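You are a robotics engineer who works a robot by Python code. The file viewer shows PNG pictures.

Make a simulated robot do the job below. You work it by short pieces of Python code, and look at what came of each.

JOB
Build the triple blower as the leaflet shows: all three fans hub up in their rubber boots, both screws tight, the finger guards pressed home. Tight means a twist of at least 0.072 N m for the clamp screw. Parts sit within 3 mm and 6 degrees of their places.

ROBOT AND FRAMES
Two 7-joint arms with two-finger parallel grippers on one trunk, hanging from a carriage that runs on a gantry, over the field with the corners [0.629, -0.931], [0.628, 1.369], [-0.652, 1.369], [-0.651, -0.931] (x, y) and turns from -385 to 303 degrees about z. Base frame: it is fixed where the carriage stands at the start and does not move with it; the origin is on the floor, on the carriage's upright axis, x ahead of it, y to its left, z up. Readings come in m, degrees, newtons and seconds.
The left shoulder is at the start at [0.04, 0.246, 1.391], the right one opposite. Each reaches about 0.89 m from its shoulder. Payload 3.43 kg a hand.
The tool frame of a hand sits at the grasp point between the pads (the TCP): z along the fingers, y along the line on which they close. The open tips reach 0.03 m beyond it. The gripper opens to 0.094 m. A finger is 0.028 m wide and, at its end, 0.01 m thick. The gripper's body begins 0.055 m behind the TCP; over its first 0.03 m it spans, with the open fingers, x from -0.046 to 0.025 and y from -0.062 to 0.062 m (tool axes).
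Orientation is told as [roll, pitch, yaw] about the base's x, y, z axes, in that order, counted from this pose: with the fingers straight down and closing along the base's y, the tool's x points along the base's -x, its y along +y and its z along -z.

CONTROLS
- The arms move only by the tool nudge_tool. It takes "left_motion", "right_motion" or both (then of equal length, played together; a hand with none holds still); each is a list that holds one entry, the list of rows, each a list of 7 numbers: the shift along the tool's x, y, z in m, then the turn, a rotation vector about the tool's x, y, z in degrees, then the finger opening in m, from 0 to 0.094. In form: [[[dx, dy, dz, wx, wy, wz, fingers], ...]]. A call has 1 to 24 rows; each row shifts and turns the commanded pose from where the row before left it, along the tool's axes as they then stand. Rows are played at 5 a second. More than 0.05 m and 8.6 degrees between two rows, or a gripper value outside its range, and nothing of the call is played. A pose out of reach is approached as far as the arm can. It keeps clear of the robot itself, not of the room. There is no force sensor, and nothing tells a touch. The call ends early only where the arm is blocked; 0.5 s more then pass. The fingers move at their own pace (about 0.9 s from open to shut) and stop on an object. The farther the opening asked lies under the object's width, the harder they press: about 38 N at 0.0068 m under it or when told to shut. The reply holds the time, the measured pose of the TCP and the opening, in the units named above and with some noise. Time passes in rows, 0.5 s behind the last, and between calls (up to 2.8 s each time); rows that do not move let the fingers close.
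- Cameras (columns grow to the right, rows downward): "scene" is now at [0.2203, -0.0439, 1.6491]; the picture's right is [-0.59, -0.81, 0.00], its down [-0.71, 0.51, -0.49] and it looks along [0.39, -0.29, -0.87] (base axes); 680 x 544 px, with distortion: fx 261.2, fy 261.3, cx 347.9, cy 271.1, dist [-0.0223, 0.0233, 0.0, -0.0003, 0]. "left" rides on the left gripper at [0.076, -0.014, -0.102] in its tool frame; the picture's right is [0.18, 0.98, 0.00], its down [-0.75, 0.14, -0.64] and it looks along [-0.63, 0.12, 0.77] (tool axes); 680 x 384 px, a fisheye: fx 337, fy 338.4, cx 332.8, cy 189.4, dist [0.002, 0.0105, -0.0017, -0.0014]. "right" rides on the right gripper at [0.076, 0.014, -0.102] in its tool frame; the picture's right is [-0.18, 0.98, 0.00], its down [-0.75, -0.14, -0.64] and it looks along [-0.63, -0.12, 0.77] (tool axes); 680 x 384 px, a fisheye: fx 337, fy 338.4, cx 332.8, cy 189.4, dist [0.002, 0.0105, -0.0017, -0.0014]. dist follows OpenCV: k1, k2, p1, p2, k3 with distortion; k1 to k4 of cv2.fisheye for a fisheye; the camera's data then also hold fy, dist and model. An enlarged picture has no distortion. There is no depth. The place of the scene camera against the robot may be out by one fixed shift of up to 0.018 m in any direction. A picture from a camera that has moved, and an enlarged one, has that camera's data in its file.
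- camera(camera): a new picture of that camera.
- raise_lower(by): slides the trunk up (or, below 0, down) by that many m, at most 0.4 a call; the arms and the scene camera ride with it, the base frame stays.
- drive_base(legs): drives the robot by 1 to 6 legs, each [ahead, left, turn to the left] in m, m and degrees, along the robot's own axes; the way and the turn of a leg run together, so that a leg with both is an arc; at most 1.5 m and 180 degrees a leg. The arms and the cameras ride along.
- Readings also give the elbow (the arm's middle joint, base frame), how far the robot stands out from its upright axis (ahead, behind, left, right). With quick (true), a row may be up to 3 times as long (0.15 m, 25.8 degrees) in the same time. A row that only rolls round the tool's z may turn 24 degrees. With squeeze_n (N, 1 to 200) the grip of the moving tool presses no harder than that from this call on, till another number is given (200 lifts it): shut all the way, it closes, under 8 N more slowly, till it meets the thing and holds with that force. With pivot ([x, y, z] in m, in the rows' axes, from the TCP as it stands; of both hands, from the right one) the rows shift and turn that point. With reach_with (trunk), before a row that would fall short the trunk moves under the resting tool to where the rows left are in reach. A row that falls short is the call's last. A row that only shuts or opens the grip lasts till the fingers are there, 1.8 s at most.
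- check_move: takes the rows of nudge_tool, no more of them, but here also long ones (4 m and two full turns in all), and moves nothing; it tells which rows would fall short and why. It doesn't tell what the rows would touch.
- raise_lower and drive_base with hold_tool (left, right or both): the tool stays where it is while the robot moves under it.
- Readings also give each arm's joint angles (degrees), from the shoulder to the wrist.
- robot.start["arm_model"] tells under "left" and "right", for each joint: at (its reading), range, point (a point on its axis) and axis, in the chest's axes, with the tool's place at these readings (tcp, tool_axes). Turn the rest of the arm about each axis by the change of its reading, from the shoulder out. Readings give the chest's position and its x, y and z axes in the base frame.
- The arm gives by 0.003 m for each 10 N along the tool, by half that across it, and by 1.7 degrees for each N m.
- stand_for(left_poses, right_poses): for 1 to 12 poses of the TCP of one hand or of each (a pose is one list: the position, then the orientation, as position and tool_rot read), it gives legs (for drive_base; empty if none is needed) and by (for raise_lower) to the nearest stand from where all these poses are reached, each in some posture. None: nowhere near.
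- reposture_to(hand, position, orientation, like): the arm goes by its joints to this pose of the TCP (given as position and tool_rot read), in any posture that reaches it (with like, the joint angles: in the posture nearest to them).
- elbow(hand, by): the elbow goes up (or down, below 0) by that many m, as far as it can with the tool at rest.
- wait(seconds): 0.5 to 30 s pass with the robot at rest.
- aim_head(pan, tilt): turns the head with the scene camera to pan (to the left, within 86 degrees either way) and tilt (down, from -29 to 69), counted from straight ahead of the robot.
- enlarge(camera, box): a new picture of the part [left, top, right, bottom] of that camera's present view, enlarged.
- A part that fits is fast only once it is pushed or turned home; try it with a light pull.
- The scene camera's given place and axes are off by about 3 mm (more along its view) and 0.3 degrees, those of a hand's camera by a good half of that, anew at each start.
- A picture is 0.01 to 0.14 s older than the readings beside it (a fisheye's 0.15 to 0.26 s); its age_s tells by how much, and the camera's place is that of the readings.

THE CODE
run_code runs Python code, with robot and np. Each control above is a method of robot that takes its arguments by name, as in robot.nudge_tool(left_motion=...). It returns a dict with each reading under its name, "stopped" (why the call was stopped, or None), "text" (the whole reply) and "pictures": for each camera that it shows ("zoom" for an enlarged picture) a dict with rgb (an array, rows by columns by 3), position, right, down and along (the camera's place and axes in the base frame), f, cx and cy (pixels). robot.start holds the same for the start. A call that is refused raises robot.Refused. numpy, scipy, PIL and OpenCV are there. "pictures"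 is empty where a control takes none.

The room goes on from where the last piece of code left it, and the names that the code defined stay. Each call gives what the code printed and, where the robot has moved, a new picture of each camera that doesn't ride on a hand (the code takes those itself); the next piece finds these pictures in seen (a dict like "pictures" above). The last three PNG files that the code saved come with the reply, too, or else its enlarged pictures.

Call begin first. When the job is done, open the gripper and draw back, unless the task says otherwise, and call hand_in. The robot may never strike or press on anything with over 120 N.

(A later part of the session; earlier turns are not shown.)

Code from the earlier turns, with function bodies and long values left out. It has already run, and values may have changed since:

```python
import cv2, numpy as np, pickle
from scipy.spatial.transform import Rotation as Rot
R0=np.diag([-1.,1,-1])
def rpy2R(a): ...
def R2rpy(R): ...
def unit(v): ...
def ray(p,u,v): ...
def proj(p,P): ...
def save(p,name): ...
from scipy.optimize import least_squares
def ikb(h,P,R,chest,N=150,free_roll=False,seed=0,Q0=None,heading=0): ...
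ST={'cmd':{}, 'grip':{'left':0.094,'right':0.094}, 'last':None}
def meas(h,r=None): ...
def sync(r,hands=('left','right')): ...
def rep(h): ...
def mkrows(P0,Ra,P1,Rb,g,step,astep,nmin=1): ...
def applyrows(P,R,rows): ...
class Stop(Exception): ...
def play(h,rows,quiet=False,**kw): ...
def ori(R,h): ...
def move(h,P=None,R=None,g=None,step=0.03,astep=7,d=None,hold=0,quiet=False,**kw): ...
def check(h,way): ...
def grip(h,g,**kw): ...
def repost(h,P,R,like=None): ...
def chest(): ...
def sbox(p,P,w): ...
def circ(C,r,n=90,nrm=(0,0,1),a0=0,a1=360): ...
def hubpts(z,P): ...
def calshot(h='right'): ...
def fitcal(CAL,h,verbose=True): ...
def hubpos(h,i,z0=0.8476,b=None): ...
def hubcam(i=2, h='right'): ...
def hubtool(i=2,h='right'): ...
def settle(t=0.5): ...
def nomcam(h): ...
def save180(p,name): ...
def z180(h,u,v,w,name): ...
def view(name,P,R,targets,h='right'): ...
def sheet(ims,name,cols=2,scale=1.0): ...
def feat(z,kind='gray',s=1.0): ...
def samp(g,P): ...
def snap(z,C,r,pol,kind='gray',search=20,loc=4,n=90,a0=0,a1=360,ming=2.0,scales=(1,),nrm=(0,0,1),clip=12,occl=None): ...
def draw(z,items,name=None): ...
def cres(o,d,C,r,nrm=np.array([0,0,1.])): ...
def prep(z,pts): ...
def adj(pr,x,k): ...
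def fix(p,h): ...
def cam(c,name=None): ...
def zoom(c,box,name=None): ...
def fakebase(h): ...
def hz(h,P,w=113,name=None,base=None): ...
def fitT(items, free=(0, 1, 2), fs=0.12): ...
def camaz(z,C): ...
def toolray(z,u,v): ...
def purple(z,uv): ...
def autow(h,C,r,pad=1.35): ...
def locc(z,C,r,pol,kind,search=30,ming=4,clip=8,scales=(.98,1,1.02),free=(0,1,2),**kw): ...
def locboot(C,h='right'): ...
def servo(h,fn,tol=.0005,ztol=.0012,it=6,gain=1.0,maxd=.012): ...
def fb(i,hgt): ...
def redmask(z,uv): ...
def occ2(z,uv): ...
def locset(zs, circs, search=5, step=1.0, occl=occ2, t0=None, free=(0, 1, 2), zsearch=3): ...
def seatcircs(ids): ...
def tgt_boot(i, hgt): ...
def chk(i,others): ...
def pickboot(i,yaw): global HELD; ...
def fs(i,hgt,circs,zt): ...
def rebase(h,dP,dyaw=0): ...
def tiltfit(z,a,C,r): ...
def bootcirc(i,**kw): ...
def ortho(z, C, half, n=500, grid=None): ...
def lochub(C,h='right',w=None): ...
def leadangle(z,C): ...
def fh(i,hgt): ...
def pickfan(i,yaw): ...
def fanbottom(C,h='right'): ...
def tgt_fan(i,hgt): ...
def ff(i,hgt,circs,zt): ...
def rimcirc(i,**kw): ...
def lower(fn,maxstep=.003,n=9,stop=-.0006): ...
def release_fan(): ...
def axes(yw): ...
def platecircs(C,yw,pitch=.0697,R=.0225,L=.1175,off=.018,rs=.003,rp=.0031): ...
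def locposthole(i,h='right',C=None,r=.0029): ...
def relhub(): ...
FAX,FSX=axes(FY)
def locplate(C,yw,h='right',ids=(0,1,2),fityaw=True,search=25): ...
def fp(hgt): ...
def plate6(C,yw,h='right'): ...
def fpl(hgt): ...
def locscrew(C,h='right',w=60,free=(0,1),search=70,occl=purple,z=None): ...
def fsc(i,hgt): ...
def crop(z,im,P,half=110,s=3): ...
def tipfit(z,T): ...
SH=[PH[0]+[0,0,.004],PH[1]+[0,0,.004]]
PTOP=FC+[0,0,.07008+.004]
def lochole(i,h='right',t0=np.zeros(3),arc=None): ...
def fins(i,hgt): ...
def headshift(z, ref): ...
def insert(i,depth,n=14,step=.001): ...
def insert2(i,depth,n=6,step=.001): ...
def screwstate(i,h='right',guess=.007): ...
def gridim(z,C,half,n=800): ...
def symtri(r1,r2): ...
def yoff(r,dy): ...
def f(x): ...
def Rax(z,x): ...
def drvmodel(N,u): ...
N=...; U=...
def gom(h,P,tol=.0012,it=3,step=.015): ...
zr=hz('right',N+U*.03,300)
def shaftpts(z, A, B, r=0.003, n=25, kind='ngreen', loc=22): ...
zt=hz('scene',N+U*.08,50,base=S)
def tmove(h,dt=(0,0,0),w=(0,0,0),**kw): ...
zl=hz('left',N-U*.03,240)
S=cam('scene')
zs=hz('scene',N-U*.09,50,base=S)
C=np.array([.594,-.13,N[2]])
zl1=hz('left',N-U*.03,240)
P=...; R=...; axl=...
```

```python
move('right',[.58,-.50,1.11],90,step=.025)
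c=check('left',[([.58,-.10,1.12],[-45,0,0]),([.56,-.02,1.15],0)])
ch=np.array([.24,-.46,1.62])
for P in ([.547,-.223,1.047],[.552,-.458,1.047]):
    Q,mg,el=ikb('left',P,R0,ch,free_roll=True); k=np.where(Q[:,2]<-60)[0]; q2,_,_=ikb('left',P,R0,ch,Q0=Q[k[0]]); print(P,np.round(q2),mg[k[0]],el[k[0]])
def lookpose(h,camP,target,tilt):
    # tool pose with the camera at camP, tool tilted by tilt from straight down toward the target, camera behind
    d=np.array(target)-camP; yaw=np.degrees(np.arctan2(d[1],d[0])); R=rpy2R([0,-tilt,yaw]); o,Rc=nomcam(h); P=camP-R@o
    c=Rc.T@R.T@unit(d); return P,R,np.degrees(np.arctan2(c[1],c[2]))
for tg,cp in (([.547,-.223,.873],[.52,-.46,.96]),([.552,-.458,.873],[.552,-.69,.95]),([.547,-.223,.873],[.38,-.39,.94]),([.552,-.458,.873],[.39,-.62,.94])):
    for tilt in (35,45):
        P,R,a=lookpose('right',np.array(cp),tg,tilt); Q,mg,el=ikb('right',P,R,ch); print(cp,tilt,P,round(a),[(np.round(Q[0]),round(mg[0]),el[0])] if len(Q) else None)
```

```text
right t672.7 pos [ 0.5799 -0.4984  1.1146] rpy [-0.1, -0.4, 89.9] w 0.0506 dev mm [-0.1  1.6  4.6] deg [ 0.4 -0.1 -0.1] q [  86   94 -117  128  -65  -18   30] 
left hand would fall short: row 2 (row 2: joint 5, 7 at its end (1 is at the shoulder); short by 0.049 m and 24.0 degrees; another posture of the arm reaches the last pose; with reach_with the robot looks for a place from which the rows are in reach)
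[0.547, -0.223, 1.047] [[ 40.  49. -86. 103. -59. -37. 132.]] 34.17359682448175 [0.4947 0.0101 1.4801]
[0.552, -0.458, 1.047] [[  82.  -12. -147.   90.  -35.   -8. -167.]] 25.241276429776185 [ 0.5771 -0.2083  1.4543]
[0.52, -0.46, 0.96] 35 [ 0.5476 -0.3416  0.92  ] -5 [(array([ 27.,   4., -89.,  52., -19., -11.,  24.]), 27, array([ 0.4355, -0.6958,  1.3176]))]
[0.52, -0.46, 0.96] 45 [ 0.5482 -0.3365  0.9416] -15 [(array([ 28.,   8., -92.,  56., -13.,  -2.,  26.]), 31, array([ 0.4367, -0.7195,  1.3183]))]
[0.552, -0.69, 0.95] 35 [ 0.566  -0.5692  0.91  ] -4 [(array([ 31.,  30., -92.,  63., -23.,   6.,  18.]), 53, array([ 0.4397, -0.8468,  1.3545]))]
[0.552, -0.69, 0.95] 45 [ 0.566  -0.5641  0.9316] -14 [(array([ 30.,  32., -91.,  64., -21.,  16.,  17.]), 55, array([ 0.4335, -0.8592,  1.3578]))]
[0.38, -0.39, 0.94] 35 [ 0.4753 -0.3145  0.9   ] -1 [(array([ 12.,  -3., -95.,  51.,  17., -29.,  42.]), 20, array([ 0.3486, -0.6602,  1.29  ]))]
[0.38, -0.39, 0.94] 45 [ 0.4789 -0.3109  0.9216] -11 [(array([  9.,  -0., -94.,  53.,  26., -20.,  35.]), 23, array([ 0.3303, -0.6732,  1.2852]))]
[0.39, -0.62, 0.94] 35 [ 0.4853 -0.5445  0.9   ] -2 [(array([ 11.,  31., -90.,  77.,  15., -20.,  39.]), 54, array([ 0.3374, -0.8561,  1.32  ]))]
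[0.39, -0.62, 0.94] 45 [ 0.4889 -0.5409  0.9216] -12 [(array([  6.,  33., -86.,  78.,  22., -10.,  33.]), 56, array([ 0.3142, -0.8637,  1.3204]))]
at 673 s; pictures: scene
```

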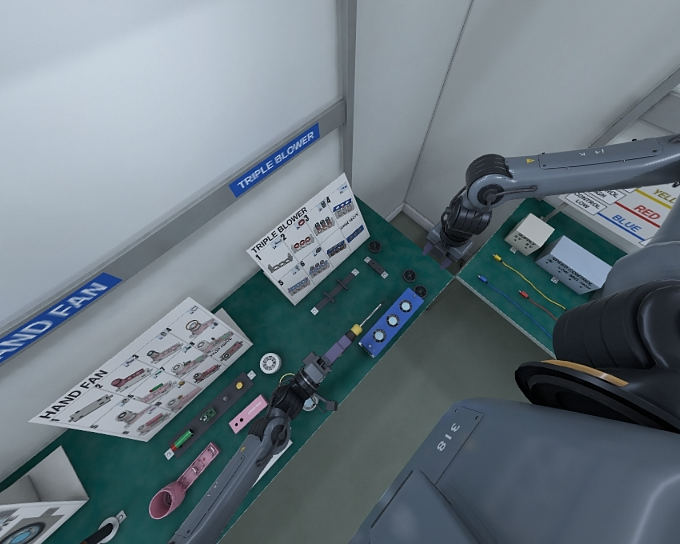

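```python
r=robot.raise_lower(by=0.105); sync(r); print(chest())
c=check('right',[([.58,-.47,1.08],[0,-20,70]),([.58,-.42,1.03],[0,-45,45])])
if 'short' not in c['text']:
    move('right',[.58,-.47,1.08],[0,-20,70],quiet=True); move('right',[.58,-.42,1.03],[0,-45,45]); print(ST['last']['right_elbow'])
c=check('left',[([.61,0.0,1.12],[-50,0,0]),([.62,.10,1.10],0)])
if 'short' not in c['text']:
    move('left',[.61,0.0,1.12],[-50,0,0],astep=5,quiet=True); move('left',[.62,.10,1.10],0,astep=5)
print(ST['last']['text'])
```

```text
[ 0.3297 -0.0697  1.6148]
every row is in reach
right t677.8 pos [ 0.5785 -0.4193  1.0318] rpy [-0.2, -45.0, 45.4] w 0.0506 dev mm [-1.5  0.7  1.8] deg [-0.1 -0.1  0.3] q [  36   70 -123   96   32    5   51] 
[0.4349, -0.6281, 1.4976]
every row is in reach
left t683.0 pos [0.6214 0.0962 1.1007] rpy [0.2, -0.4, -0.1] w 0.0302 dev mm [ 1.4 -3.8  0.7] deg [ 0.2 -0.4 -0.1] q [  64   38 -112  114  -62  -33  161] 
t: 683.0
left_position: [0.6214, 0.0962, 1.1007]
left_tool_rot: [0.2, -0.4, -0.1]
left_grip_width: 0.0302
left_joint angles: [64.5, 38.2, -111.6, 113.7, -62.1, -33.3, 161.4]
left_elbow: [0.6215, 0.3606, 1.4878]
right_position: [0.5769, -0.4189, 1.0314]
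right_tool_rot: [-0.2, -44.9, 45.0]
right_grip_width: 0.0506
right_joint angles: [36.2, 70.5, -123.2, 96.6, 31.8, 4.8, 51.3]
right_elbow: [0.4351, -0.628, 1.4968]
left joints allow a turn about the tool's z of: [340.0, -10.0]
trunk travel left (down, up): [-0.77, 0.011]
robot x, y, heading: [0.3271, -0.0703, -0.4]
stands out: [0.394, 0.094, 0.508, 0.63]
chest position: [0.33, -0.0702, 1.6186]
chest axes: [[1.0, -0.0056, -0.0002], [0.0056, 1.0, 0.0], [0.0002, 0.0, 1.0]]
head pan, tilt: [-45.0, 68.7]
at 683 s; pictures: scene
```

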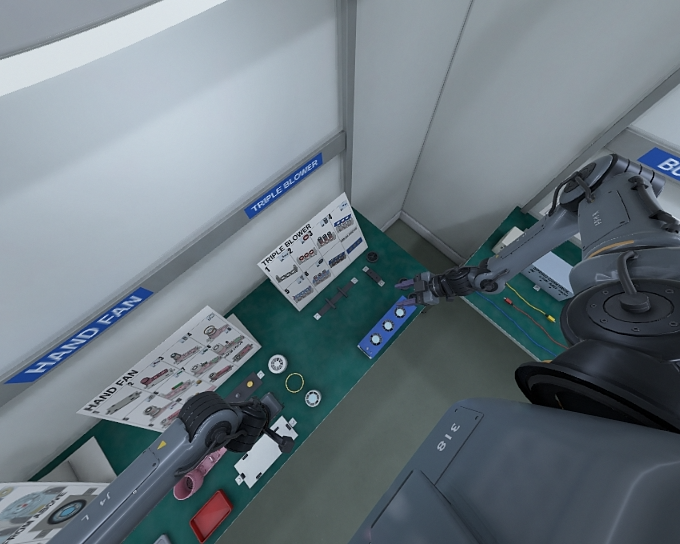

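```python
r=robot.drive_base(legs=[[-0.09,-0.39,0]]); sync(r); print(r['text'])
r=robot.aim_head(pan=15,tilt=69); sync(r)
```

```text
t: 685.7
left_position: [0.5287, -0.2946, 1.1005]
left_tool_rot: [0.1, -0.4, 0.9]
left_grip_width: 0.0302
left_joint angles: [64.5, 38.2, -111.5, 113.7, -62.0, -33.3, 161.3]
left_elbow: [0.5271, -0.0294, 1.4838]
right_position: [0.4937, -0.8098, 1.0309]
right_tool_rot: [-0.2, -45.0, 46.0]
right_grip_width: 0.0506
right_joint angles: [36.2, 70.5, -123.2, 96.6, 31.8, 4.8, 51.3]
right_elbow: [0.3538, -1.0214, 1.4999]
trunk travel left (down, up): [-0.771, 0.01]
robot x, y, heading: [0.2462, -0.4606, 0.9]
stands out: [0.394, 0.094, 0.508, 0.63]
chest position: [0.2394, -0.4666, 1.6181]
chest axes: [[0.9999, 0.0119, 0.0], [-0.0119, 0.9999, -0.0001], [0.0, 0.0001, 1.0]]
head pan, tilt: [-45.0, 68.7]
at 687 s; pictures: scene
```

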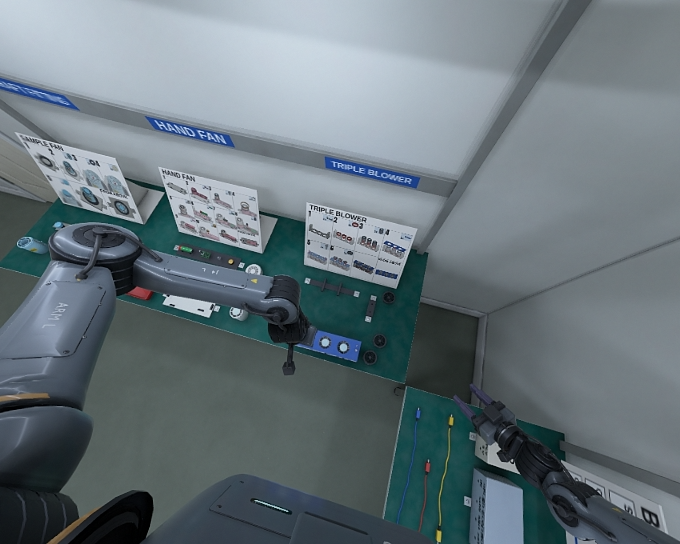

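```python
move('left',[SH[0][0],SH[0][1],1.085],0); 
c=check('right',[([.45,-.60,.99],[0,-45,45]),([.44,-.40,.96],[0,-45,45]),([.475,-.315,.93],[0,-45,45])])
if 'short' not in c['text']:
    move('right',[.45,-.60,.99],[0,-45,45],g=.094,quiet=True); move('right',[.44,-.40,.96],quiet=True); move('right',[.475,-.315,.93],step=.02)
settle(); b=cam('right'); zr=hz('right',SH[0]+[0,0,.02],90); zl=hz('left',SH[0]+[0,0,.01],90)
sheet([np.ascontiguousarray(zr['rgb'][::-1,::-1]),zl,np.ascontiguousarray(b['rgb'][::-1,::-1]),cam('left')],'a.png')
```

```text
left t689.1 pos [ 0.5471 -0.2204  1.0844] rpy [0.0, 0.2, 0.3] w 0.0302 dev mm [ 0.1  2.4 -0.6] deg [-0.   0.2  0.3] q [  65   49 -113  110  -54  -29  145] 
every row is in reach
right t695.2 pos [ 0.477  -0.3158  0.9285] rpy [-0.1, -45.1, 45.0] w 0.0942 dev mm [ 2.  -0.8 -1.5] deg [ 0.  -0.1 -0.1] q [  16    0 -108   57   29  -28   48]
at 696 s; pictures: scene, a.png
```

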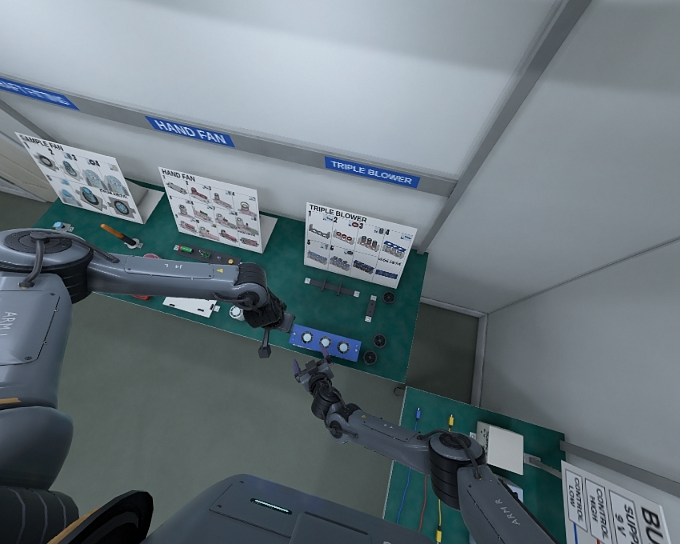

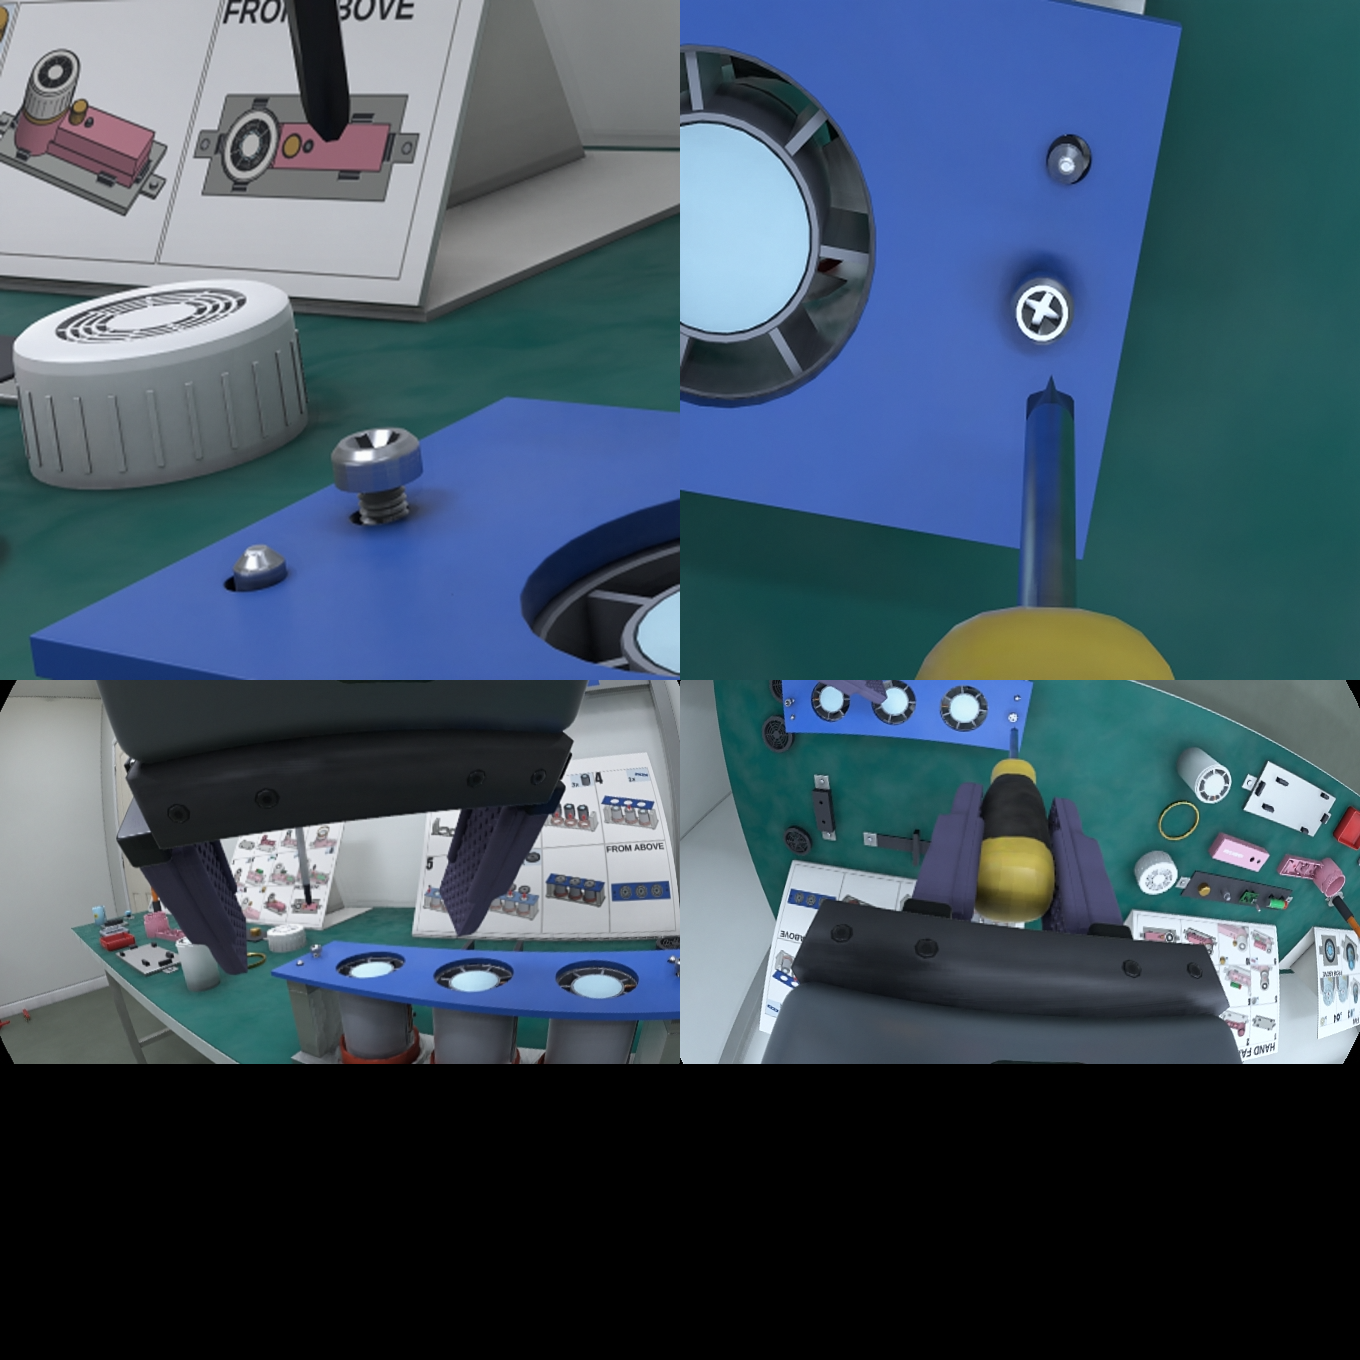

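```python
def sideplane(z,A):
    n=(A-z['position'])*[1,1,0]; n=unit(n); e=np.cross(n,[0,0,1.]); return n,e   # e: to the right as seen
def onside(z,u,v,A):
    n,e=sideplane(z,A); o,d=ray(z,u,v); X=o+d*((A-o)@n)/(d@n); return np.array([(X-A)@e,(X-A)[2]])
def sideimg(z,A,w=.012,lo=-.004,hi=.024,s=25):
    n,e=sideplane(z,A); a=np.arange(-w,w,1e-3/s); b=np.arange(hi,lo,-1e-3/s); B,Aa=np.meshgrid(b,a,indexing='ij')
    P=A+Aa[...,None]*e+B[...,None]*[0,0,1.]; uv=proj(z,P.reshape(-1,3)).reshape(*B.shape,2).astype(np.float32)
    return cv2.remap(z['rgb'],uv[...,0],uv[...,1],cv2.INTER_CUBIC)
A=SH[0]; print('tip',onside(zr,346,538,A)*1000,'head',onside(zr,303,240,A)*1000,'hole',onside(zr,679-381,679-516,A)*1000,'left tcp',zl['tcp'],meas('left')[0])
def leftscrew(i,hgt):
    Cb=PTOP+FAX*.06968*(2*i-1); C,z,q=locscrew(SH[i]+[0,0,hgt],h='left',search=60); return C,z,q
def crossphase(z,C):
    # angle (mod 90) of the slots, from their bright floor
    a=np.arange(0,360,2.); v=0
    for r_,dz in ((.0012,.003),(.0016,.003),(.002,.003)):
        v=v+samp(feat(z,'gray',.7),proj(z,circ(C-[0,0,dz],r_,180)))
    f4=(v*np.exp(4j*np.radians(a))).mean(); return np.degrees(np.angle(f4))/4,abs(f4)/3
C,z,q=leftscrew(0,.0075); print(C,q,z['R'].T@(C-z['tcp'])*1000,crossphase(z,C))
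sheet([ortho(z,C,.006,600),ortho(z,C-[0,0,.003],.006,600)],'a.png')
```

```text
tip [-0.4773 39.3778] head [-0.3805  8.6836] hole [-0.9619  0.7383] left tcp [ 0.5462 -0.2222  1.0865] [ 0.5468 -0.2207  1.0841]
[ 0.5462 -0.2219  0.8737] (0.037, 120, 77.6, 'dz by size', np.float64(1.28)) [ -0.7128   0.1435 212.7987] (np.float64(-16.57292887914623), np.float64(41.42093284171766))
at 696 s; pictures: a.png
```

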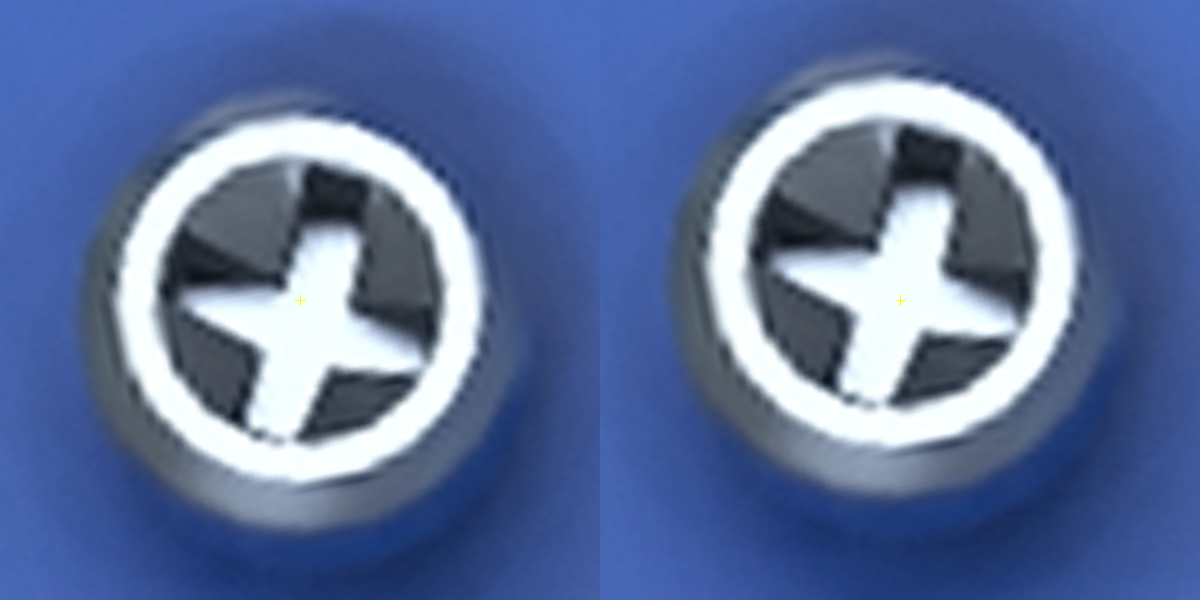

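```python
def roll(h,deg,dz=0,rate=20,dxy=(0,0),**kw):
    # turn about the tool's z (deg: base yaw change), in rows that only roll
    n=int(np.ceil(abs(deg)/rate)); g=ST['grip'][h]; rows=[[0,0,0,0,0,-deg/n,g]]*n
    return play(h,rows,quiet=True,**kw)
def sideobs(i,w=60,up=.010):
    z=hz('right',SH[i]+[0,0,up],w); im=sideimg(z,SH[i]); return z,im
move('left',d=[0,0,-.020],step=.008,quiet=True)
RO_=[]; ims=[]
for k,dg in enumerate((-27.4,-90,-90,-90)):
    roll('left',dg); settle(); C,zl,q=leftscrew(0,.0079); z,im=sideobs(0); RO_.append((C,zl,z,im)); ims.append(im)
    print(ST['last']['left_tool_rot'],np.round(ST['last']['left_joint angles']),zl['R'].T@(C-zl['tcp'])*1000,q,crossphase(zl,C))
sheet(ims,'a.png',cols=4,scale=.7)
```

```text
[0.1, 0.1, -27.3] [  66.   46. -118.  107.  -49.  -28.  117.] [ -0.2173  -1.0124 190.9994] (0.042, 113, 69.6, 'dz by size', np.float64(-1.0)) (np.float64(-16.794349043934048), np.float64(36.75267754996159))
[-0.1, 0.0, -117.3] [  70.   44. -124.  108.  -46.  -27.   29.] [ -1.4887   1.25   192.7797] (0.043, 114, 68.3, 'dz by size', np.float64(0.08)) (np.float64(-17.379803501009057), np.float64(12.946592023019173))
[0.0, -0.2, 152.7] [  71.   44. -125.  108.  -46.  -26.  -61.] [  0.6494   2.0586 192.192 ] (0.039, 119, 73.7, 'dz by size', np.float64(0.1)) (np.float64(-16.683014043458147), np.float64(18.359393865326144))
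[0.0, 0.0, 62.5] [  73.   43. -129.  108.  -44.  -26. -150.] [  1.2519  -0.7847 192.9587] (0.035, 120, 75.0, 'dz by size', np.float64(-0.42)) (np.float64(-16.240185495245424), np.float64(23.828135703454368))
at 704 s; pictures: scene, a.png
```

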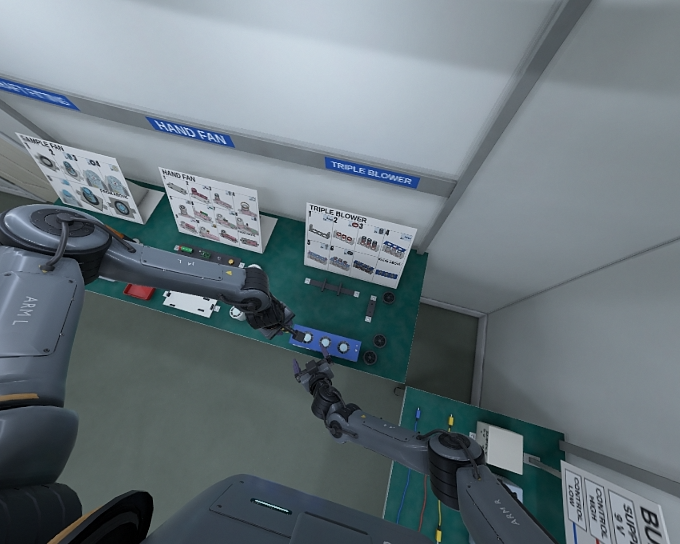

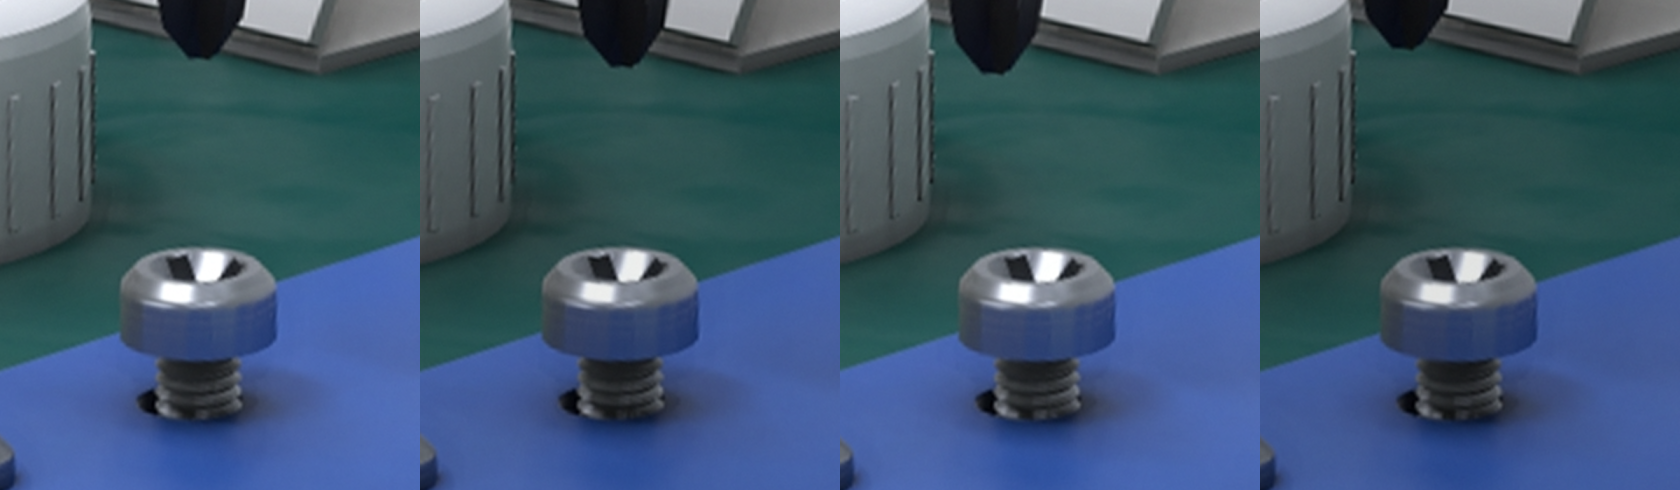

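```python
def tipside(im,w=.012,hi=.024,s=25):
    g=im.astype(float); dark=(g.max(2)<42)&(g[...,1]<g[...,2]+6); dark=cv2.morphologyEx(dark.astype(np.uint8),cv2.MORPH_OPEN,np.ones((5,5),np.uint8))
    n,lab,st,_=cv2.connectedComponentsWithStats(dark); ks=[k for k in range(1,n) if st[k,1]==0 and st[k,4]>500]
    k=max(ks,key=lambda k:st[k,4]); m=lab==k; rows=np.where(m.any(1))[0]; bot=rows.max(); r0=max(0,bot-int(2.6*s)); r1=max(r0+3,bot-int(1.2*s))
    cx=np.mean([(np.where(m[r_])[0].min()+np.where(m[r_])[0].max())/2 for r_ in range(r0,r1)]); return np.array([cx/s-w*1000,hi*1000-bot/s])
HS=np.array([198.5/17.5-12,24-268/17.5]); print('head in side view',HS)
n_,e_=sideplane(RO_[0][2],SH[0]); T_=[tipside(o[3]) for o in RO_]; print(np.array(T_))
def f(x):
    out=[]
    for (C,zl,z,im),t in zip(RO_,T_):
        R=zl['R']; o=zl['position']; d=unit(C-o); tip=zl['tcp']+R@x[:3]/1000
        gap=(t[1]-HS[1])/1000
        for it in range(3):
            Sx=o+d*((tip[2]-gap)-o[2])/d[2]; gap=(t[1]-HS[1])/1000-.27*((tip-Sx)@n_)
        out.append((tip-Sx)@e_*1000-(t[0]-HS[0])); out.append(((zl['tcp'][2]+zl['tool'][0][2])/2-x[2]/1000-gap-(SH[0][2]+.0079))*1000*.2)
    return np.array(out)
s=least_squares(f,[0,0,180]); print(s.x,s.fun); TIPL=s.x/1000
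zl=RO_[-1][1]; o,d=toolray(zl,*proj(zl,zl['tcp']+zl['R']@TIPL))
save(draw(zl,[np.array([zl['tcp']+zl['R']@(TIPL*[1,1,1]-[0,0,k*.003]) for k in range(8)])]),'a.png')
```

```text
head in side view [-0.6571  8.6857]
[[-0.5794 20.68  ]
 [-0.4743 20.2   ]
 [-3.2086 19.84  ]
 [-3.7583 21.2   ]]
[ -1.4232   1.4007 180.2098] [ 0.2379 -0.0763  0.0941  0.0699  0.224   0.0451  0.1168 -0.0519]
at 704 s; pictures: a.png
```

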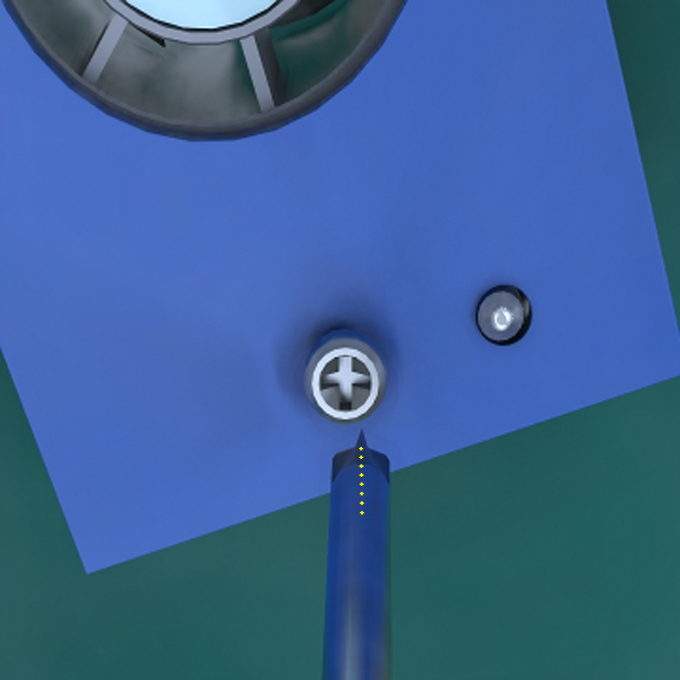

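```python
PIV=TIPL-np.array([.00005,.00038,0])
def pturn(deg,dz=0,rate=8,h='left',**kw):
    P,R=ST['cmd'][h]; T=P+R@PIV; n=int(np.ceil(abs(deg)/rate)); rows=[]; g=ST['grip'][h]
    for k in range(1,n+1):
        R2=R@Rot.from_euler('z',-deg/n,degrees=True).as_matrix(); T=T+[0,0,dz/n]; P2=T-R2@PIV
        rows.append([float(x) for x in np.r_[R.T@(P2-P),0,0,-deg/n,g]]); P,R=P2,R2
    return play(h,rows,quiet=True,**kw)
def fdrv(i,gap0,HS):
    def fn():
        z,im=sideobs(i); t=tipside(im); n_,e_=sideplane(z,SH[i]); C,zl,q=leftscrew(i,(HS[1]-.75)/1000)
        o=zl['position']; d=unit(C-o); tip=zl['tcp']+zl['R']@TIPL; gap=(t[1]-HS[1])/1000
        for it in range(3):
            Sx=o+d*((tip[2]-gap)-o[2])/d[2]; gap=(t[1]-HS[1])/1000-.27*((tip-Sx)@n_)
        ST['imgs']=[im,crop(zl,ST['img'],C,170,2)]
        return Sx+[0,0,gap0]-tip,('side e',round(t[0]-HS[0],2),'left e',round((tip-Sx)@e_*1000,2),q[:2],np.round(crossphase(zl,C),1))
    return fn
pturn(270); rep('left')
servo('left',fdrv(0,.007,HS),tol=.0006,ztol=.001,gain=.8)
ims=[ST['imgs'][0]]
move('left',d=[0,0,-.006],step=.002,quiet=True); settle(); z,im=sideobs(0); ims.append(im); print(tipside(im)-HS); rep('left')
sheet(ims+[ST['imgs'][1]],'a.png',cols=3,scale=.8)
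```

```text
left t711.5 pos [ 0.5458 -0.2195  1.0645] rpy [-0.1, 0.0, -27.4] w 0.0302 dev mm [ 0.8  1.7 -0.5] deg [-0.1  0.  -0. ] q [ 40  51 -84 106 -63 -37 106] 
  servo 0 [ 0.12 -2.28 -4.22] ('side e', np.float64(-2.05), 'left e', np.float64(-1.69), (0.038, 98), array([-17.2,  38. ]))
  servo 1 [-0.55 -0.7  -1.28] ('side e', np.float64(-0.5), 'left e', np.float64(-0.1), (0.032, 89), array([-17.,  36.]))
  servo 2 [ 0.58 -0.37 -1.03] ('side e', np.float64(-1.01), 'left e', np.float64(-0.67), (0.043, 84), array([-20.7,  29.5]))
  servo 3 [ 0.33  0.56 -0.76] ('side e', np.float64(-0.26), 'left e', np.float64(0.16), (0.027, 83), array([-13.9,  32.9]))
  servo 4 [-0.26 -0.63  0.5 ] ('side e', np.float64(-0.64), 'left e', np.float64(-0.27), (0.035, 77), array([-18.2,  34.6]))
  servo 5 [-0.48  0.36  0.79] ('side e', np.float64(0.14), 'left e', np.float64(0.59), (0.034, 83), array([-16.8,  29.2]))
[-0.2491 -0.8057]
left t718.3 pos [ 0.545  -0.222   1.0541] rpy [-0.1, -0.1, -27.6] w 0.0302 dev mm [-0.2  2.   0.9] deg [-0.1 -0.  -0.2] q [ 40  50 -84 104 -61 -37 104]
at 718 s; pictures: scene, a.png
```

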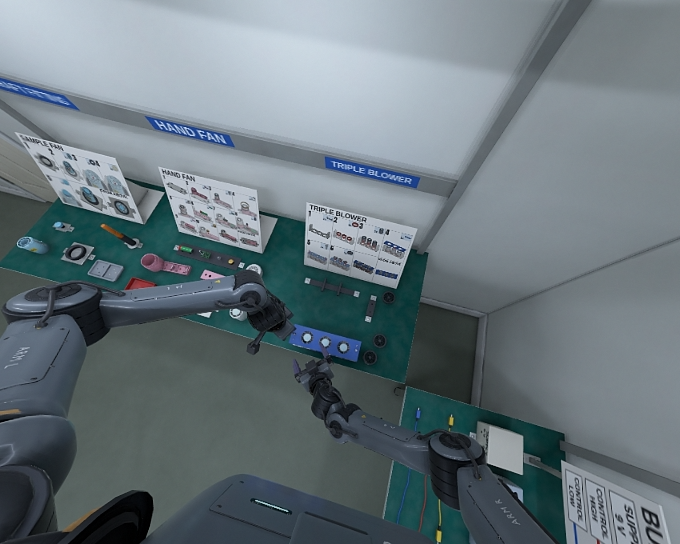

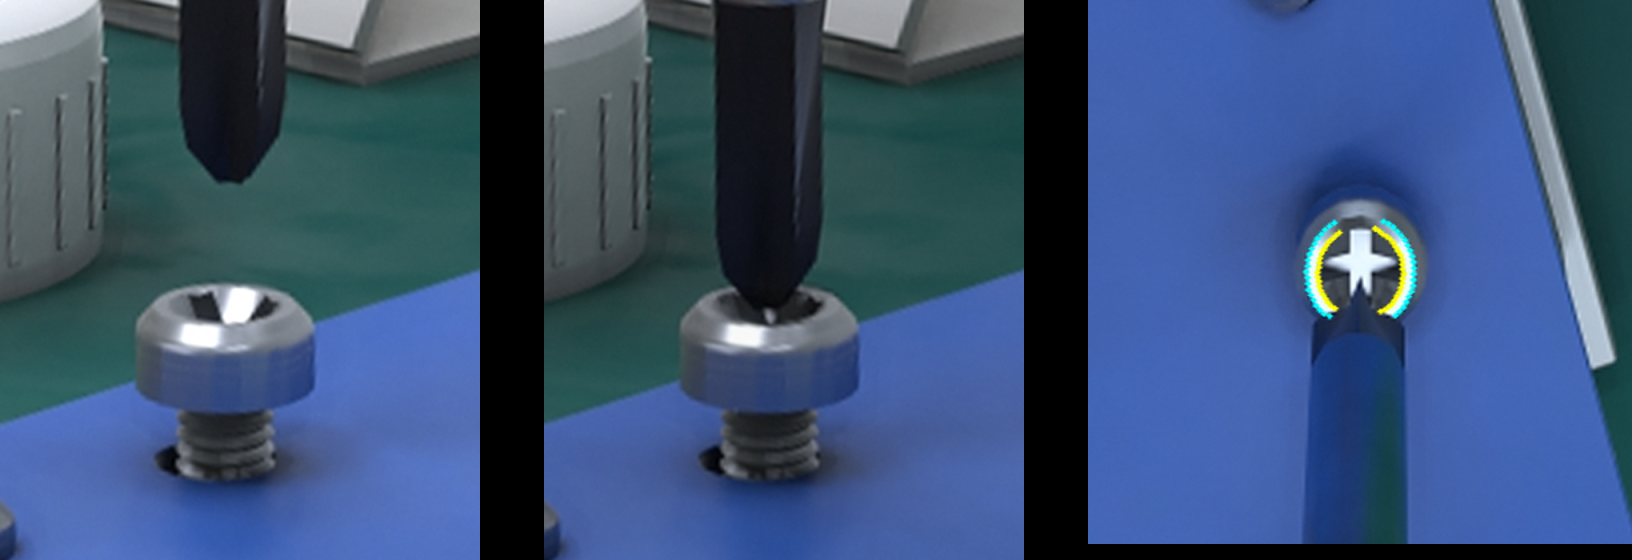

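```python
def sideobs(i,w=66,up=.012):
    z=hz('right',SH[i]+[0,0,up],w); im=sideimg(z,SH[i],hi=.028); return z,im
z,im0=sideobs(0)
def mktpl(im,HS):
    g=im.astype(np.float32); cx=int((HS[0]+12)*25); cy=int((28-HS[1])*25)
    return dict(head=g[cy+35:cy+105,cx-105:cx+105].copy(),hx=cx-105,hy=cy+35,HS=HS.copy(),plate=g[-160:-5,5:595].copy())
def track(im,T):
    g=im.astype(np.float32); m=cv2.matchTemplate(g[:,:],T['head'],cv2.TM_SQDIFF); m=m[max(0,T['hy']-40):T['hy']+130]; k=np.unravel_index(m.argmin(),m.shape); ky=k[0]+max(0,T['hy']-40)
    H=T['HS']+[(k[1]-T['hx'])/25,-(ky-T['hy'])/25]
    mx=g.max(2); r0=int((28-H[1]-6)*25); row=mx[r0-10:r0+10].mean(0)<45; c0=int((H[0]+12)*25); xs=np.where(row[c0-125:c0+125])[0]+c0-125; cx=(xs.min()+xs.max())/2 if len(xs) else c0
    col=np.median(mx[:,int(cx)-30:int(cx)+30],1); up=np.where(col[:r0]>60)[0]; top=28-up.max()/25 if len(up) else np.nan
    return H,np.array([cx/25-12,top])
TP=mktpl(im0,HS); print(track(im0,TP)); ims=[im0]
for k in range(5):
    move('left',d=[0,0,-.001],quiet=True); settle(); z,im=sideobs(0); H,D=track(im,TP); print(H,D,'blade over head',D-H,np.round((meas('left')[0]-ST['cmd']['left'][0])*1000,1),ST['last']['left_tool_rot']); ims.append(im)
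sheet(ims[::2]+ims[-1:],'a.png',cols=4,scale=.7)
```

```text
(array([-0.6571,  8.6857]), array([-0.78, 23.8 ]))
[-0.6171  8.6457] [-0.72 23.96] blade over head [-0.1029 15.3143] [-0.1  2.1  1.9] [-0.1, -0.1, -27.6]
[-0.5771  8.6057] [-0.74 22.36] blade over head [-0.1629 13.7543] [ 0.4  1.2 -0.2] [-0.1, 0.0, -27.6]
[-0.3371  8.8057] [-0.42 21.  ] blade over head [-0.0829 12.1943] [0.4 2.6 0.8] [-0.1, -0.1, -27.6]
[-0.5371  8.8057] [-0.6 21. ] blade over head [-0.0629 12.1943] [0.8 2.6 0.9] [-0.2, -0.1, -27.6]
[-0.4971  8.7257] [-0.54 20.92] blade over head [-0.0429 12.1943] [0.6 2.2 1.9] [-0.1, -0.1, -27.6]
at 723 s; pictures: scene, a.png
```

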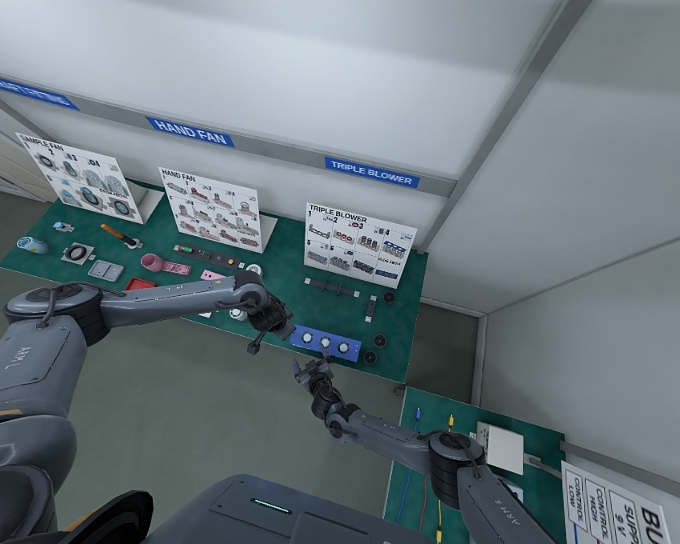

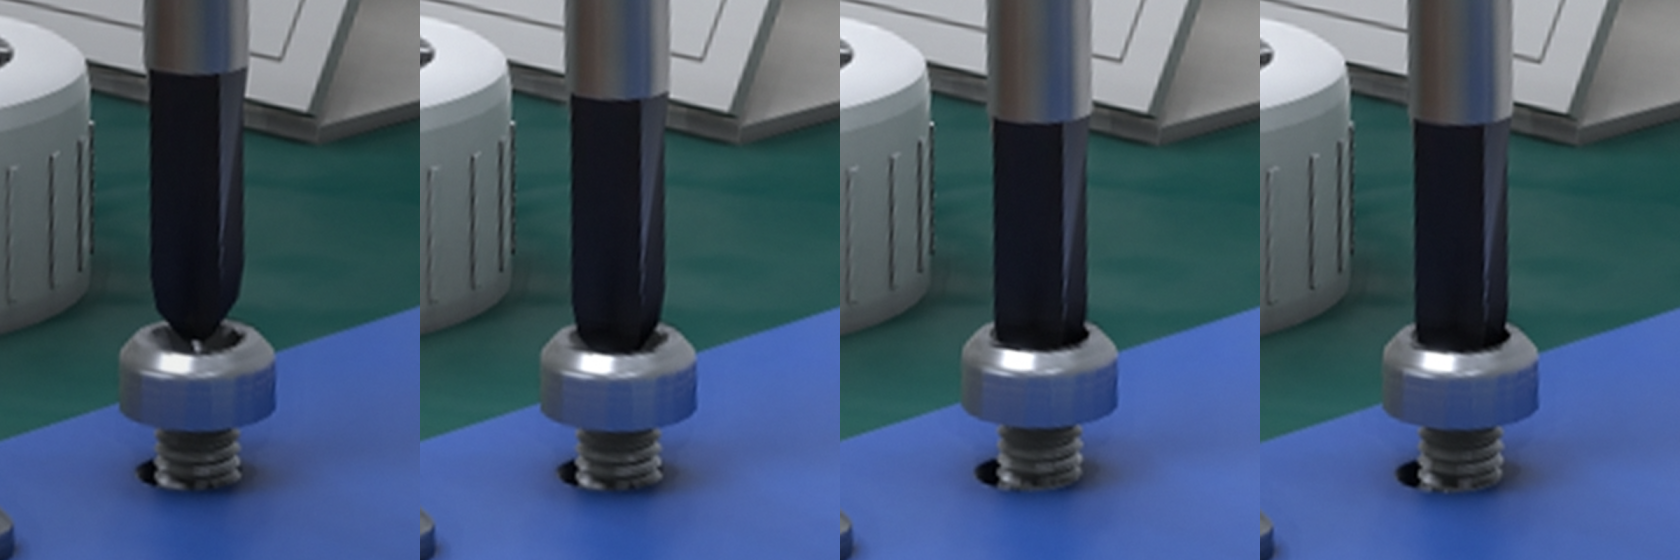

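```python
def yawdev(h='left'):
    return float(np.degrees(Rot.from_matrix(meas(h)[1]@ST['cmd'][h][1].T).as_rotvec())[2])
def st(i,T):
    z,im=sideobs(i); H,D=track(im,T); print('head',np.round(H,2),'blade over head',np.round(D-H,2),'dev',np.round((meas('left')[0]-ST['cmd']['left'][0])*1000,1),ST['last']['left_tool_rot'],'yawdev %.2f'%yawdev(),'j7',ST['last']['left_joint angles'][6],'w',ST['last']['left_grip_width']); return im,H,D
ims=[]
for k in range(3):
    pturn(-90,-.0002); settle(); im,H,D=st(0,TP); ims.append(im)
    if D[1]-H[1]>13.2: break
sheet(ims,'a.png',cols=3,scale=.8)
```

```text
head [-0.7   8.57] blade over head [-0.04 12.19] dev [0.3 2.3 2.9] [0.1, -0.2, -117.9] yawdev -0.50 j7 17.5 w 0.0302
head [-0.66  8.25] blade over head [-0.18 12.27] dev [1. 2. 2.] [0.3, -0.1, 152.3] yawdev -0.30 j7 -66.2 w 0.0302
head [-0.46  8.09] blade over head [-0.02 12.15] dev [0.1 2.  2.4] [-0.2, -0.1, 62.3] yawdev -0.30 j7 -151.3 w 0.0302
at 733 s; pictures: scene, a.png
```

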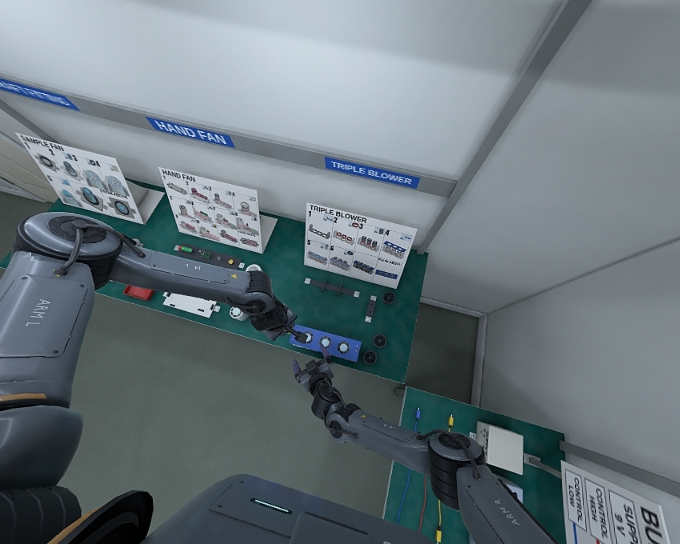

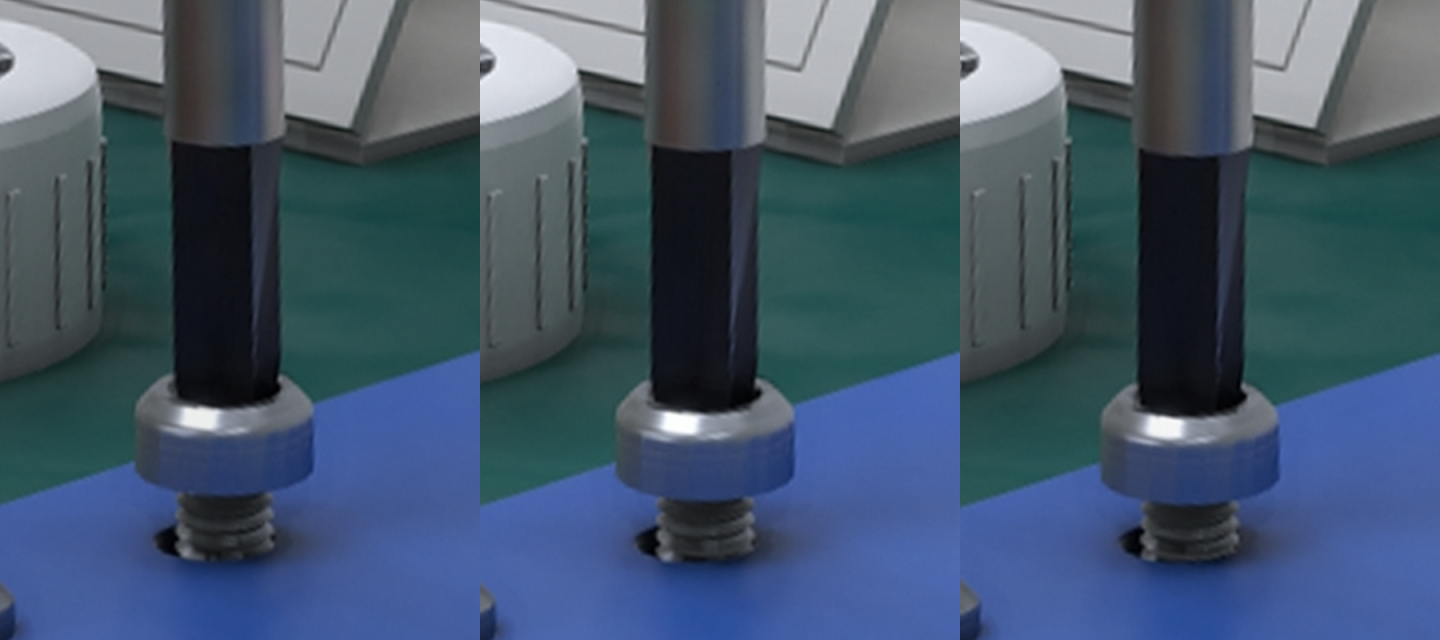

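```python
def fdrv(i,gap0,T):
    def fn():
        z,im=sideobs(i); H,D=track(im,T); n_,e_=sideplane(z,SH[i]); C,zl,q=leftscrew(i,(H[1]-T['z0'])/1000)
        o=zl['position']; d=unit(C-o); tip=zl['tcp']+zl['R']@TIPL; g0=(tipside(im,hi=.028)[1]-H[1])/1000; gap=g0
        for it in range(3):
            Sx=o+d*((tip[2]-gap)-o[2])/d[2]; gap=g0-.27*((tip-Sx)@n_)
        ST['imgs']=[im,crop(zl,ST['img'],C,170,2)]; ph=crossphase(zl,C); ST['phase']=ph; ST['H']=H
        dd=Sx+[0,0,gap0]-tip; dd=dd+e_*0.5*(-(D[0]-H[0])/1000-dd@e_)
        return dd,('side e',round(D[0]-H[0],2),'left e',round((tip-Sx)@e_*1000,2),q[:2],np.round(ph,1),np.round(H,2))
    return fn
TP['z0']=.74
def cmdyaw(h='left'): return R2rpy(ST['cmd'][h][1])[2]
def reseat(i,T,back=270,pre=.002,lift=.0125):
    move('left',d=[0,0,lift],step=.004,quiet=True)
    if back: pturn(back)
    d=servo('left',fdrv(i,.0075,T),tol=.0008,ztol=.002,gain=.8,it=5)
    e=((ST['phase'][0]-10.8-meas_yaw())+45)%90-45; print('  phase error %.1f'%e)
    if abs(e)>2: pturn(e)
    move('left',d=[d[0]*.5,d[1]*.5,d[2]-.0075-.002],step=.003,quiet=True); settle(); im,H,D=st(i,T)
    gap=D[1]-H[1]-T.get('seat',12.2)
    move('left',d=[0,0,-max(gap,0)/1000-pre],step=.001,quiet=True); settle(); im,H,D=st(i,T)
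    if D[1]-H[1]>T.get('seat',12.2)+.5: save(im,'a.png'); raise Stop('not seated')
    return im,H,D
def meas_yaw(): return ST['last']['left_tool_rot'][2]
ims=[]
for k in range(3):
    reseat(0,TP); pturn(-270,-.0006); settle(); im,H,D=st(0,TP); ims.append(im)
sheet(ims,'a.png',cols=3,scale=.8)
```

```text
servo 0 [ 0.79 -0.21  0.63] ('side e', np.float64(-0.02), 'left e', np.float64(-1.39), (0.036, 74), array([-18.3,  25. ]), array([-0.62,  8.29]))
  servo 1 [-0.08 -0.66  0.81] ('side e', np.float64(-0.02), 'left e', np.float64(-0.8), (0.033, 77), array([-19.2,  35.7]), array([-0.66,  8.21]))
  phase error -2.3
head [-0.62  8.21] blade over head [-0.36 13.71] dev [-0.4  1.7  0.4] [0.0, 0.2, -29.7] yawdev 0.01 j7 100.7 w 0.0302
head [-0.7   8.17] blade over head [-0.12 12.11] dev [-1.1  1.4  1.5] [0.0, 0.1, -29.8] yawdev -0.09 j7 100.4 w 0.0302
head [-0.7   7.57] blade over head [-0.06 12.15] dev [-0.5  1.9  2.5] [0.2, 0.2, 60.1] yawdev -0.19 j7 -153.5 w 0.0296
  servo 0 [ 0.63  0.7  -1.23] ('side e', np.float64(-0.02), 'left e', np.float64(0.12), (0.043, 93), array([-16.9,  35.1]), array([-0.62,  7.57]))
  servo 1 [-0.07  0.19  0.52] ('side e', np.float64(-0.02), 'left e', np.float64(0.39), (0.044, 91), array([-16.8,  35.5]), array([-0.62,  7.61]))
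  phase error 2.3
head [-0.62  7.61] blade over head [ 0.1  13.59] dev [1.1 2.2 0.8] [0.0, 0.0, -27.7] yawdev -0.26 j7 102.3 w 0.03
head [-0.66  7.61] blade over head [-0.24 12.11] dev [-1.4  2.4  3.4] [0.0, -0.1, -27.7] yawdev -0.26 j7 101.9 w 0.03
head [-0.62  6.89] blade over head [-0.12 12.15] dev [-1.2  2.3  3.3] [-0.2, 0.1, 62.3] yawdev -0.26 j7 -151.2 w 0.03
  servo 0 [ 1.59  1.17 -0.02] ('side e', np.float64(-0.02), 'left e', np.float64(-0.57), (0.034, 89), array([-13.9,  31.2]), array([-0.66,  7.01]))
  servo 1 [ 0.68 -0.16 -0.83] ('side e', np.float64(-0.02), 'left e', np.float64(-1.17), (0.035, 91), array([-14.6,  24. ]), array([-0.62,  6.97]))
  phase error 2.2
head [-0.66  6.97] blade over head [-0.2  12.95] dev [-2.2  0.8  2.3] [0.0, 0.0, -25.4] yawdev -0.18 j7 104.4 w 0.03
head [-0.7   6.93] blade over head [-0.34 12.15] dev [-3.1  0.5  4.4] [0.0, 0.0, -25.4] yawdev -0.18 j7 104.1 w 0.03
head [-0.42  6.37] blade over head [-0.16 12.11] dev [-3.2  0.9  3.8] [-0.3, 0.0, 64.5] yawdev -0.28 j7 -149.4 w 0.03
at 798 s; pictures: scene, a.png
```

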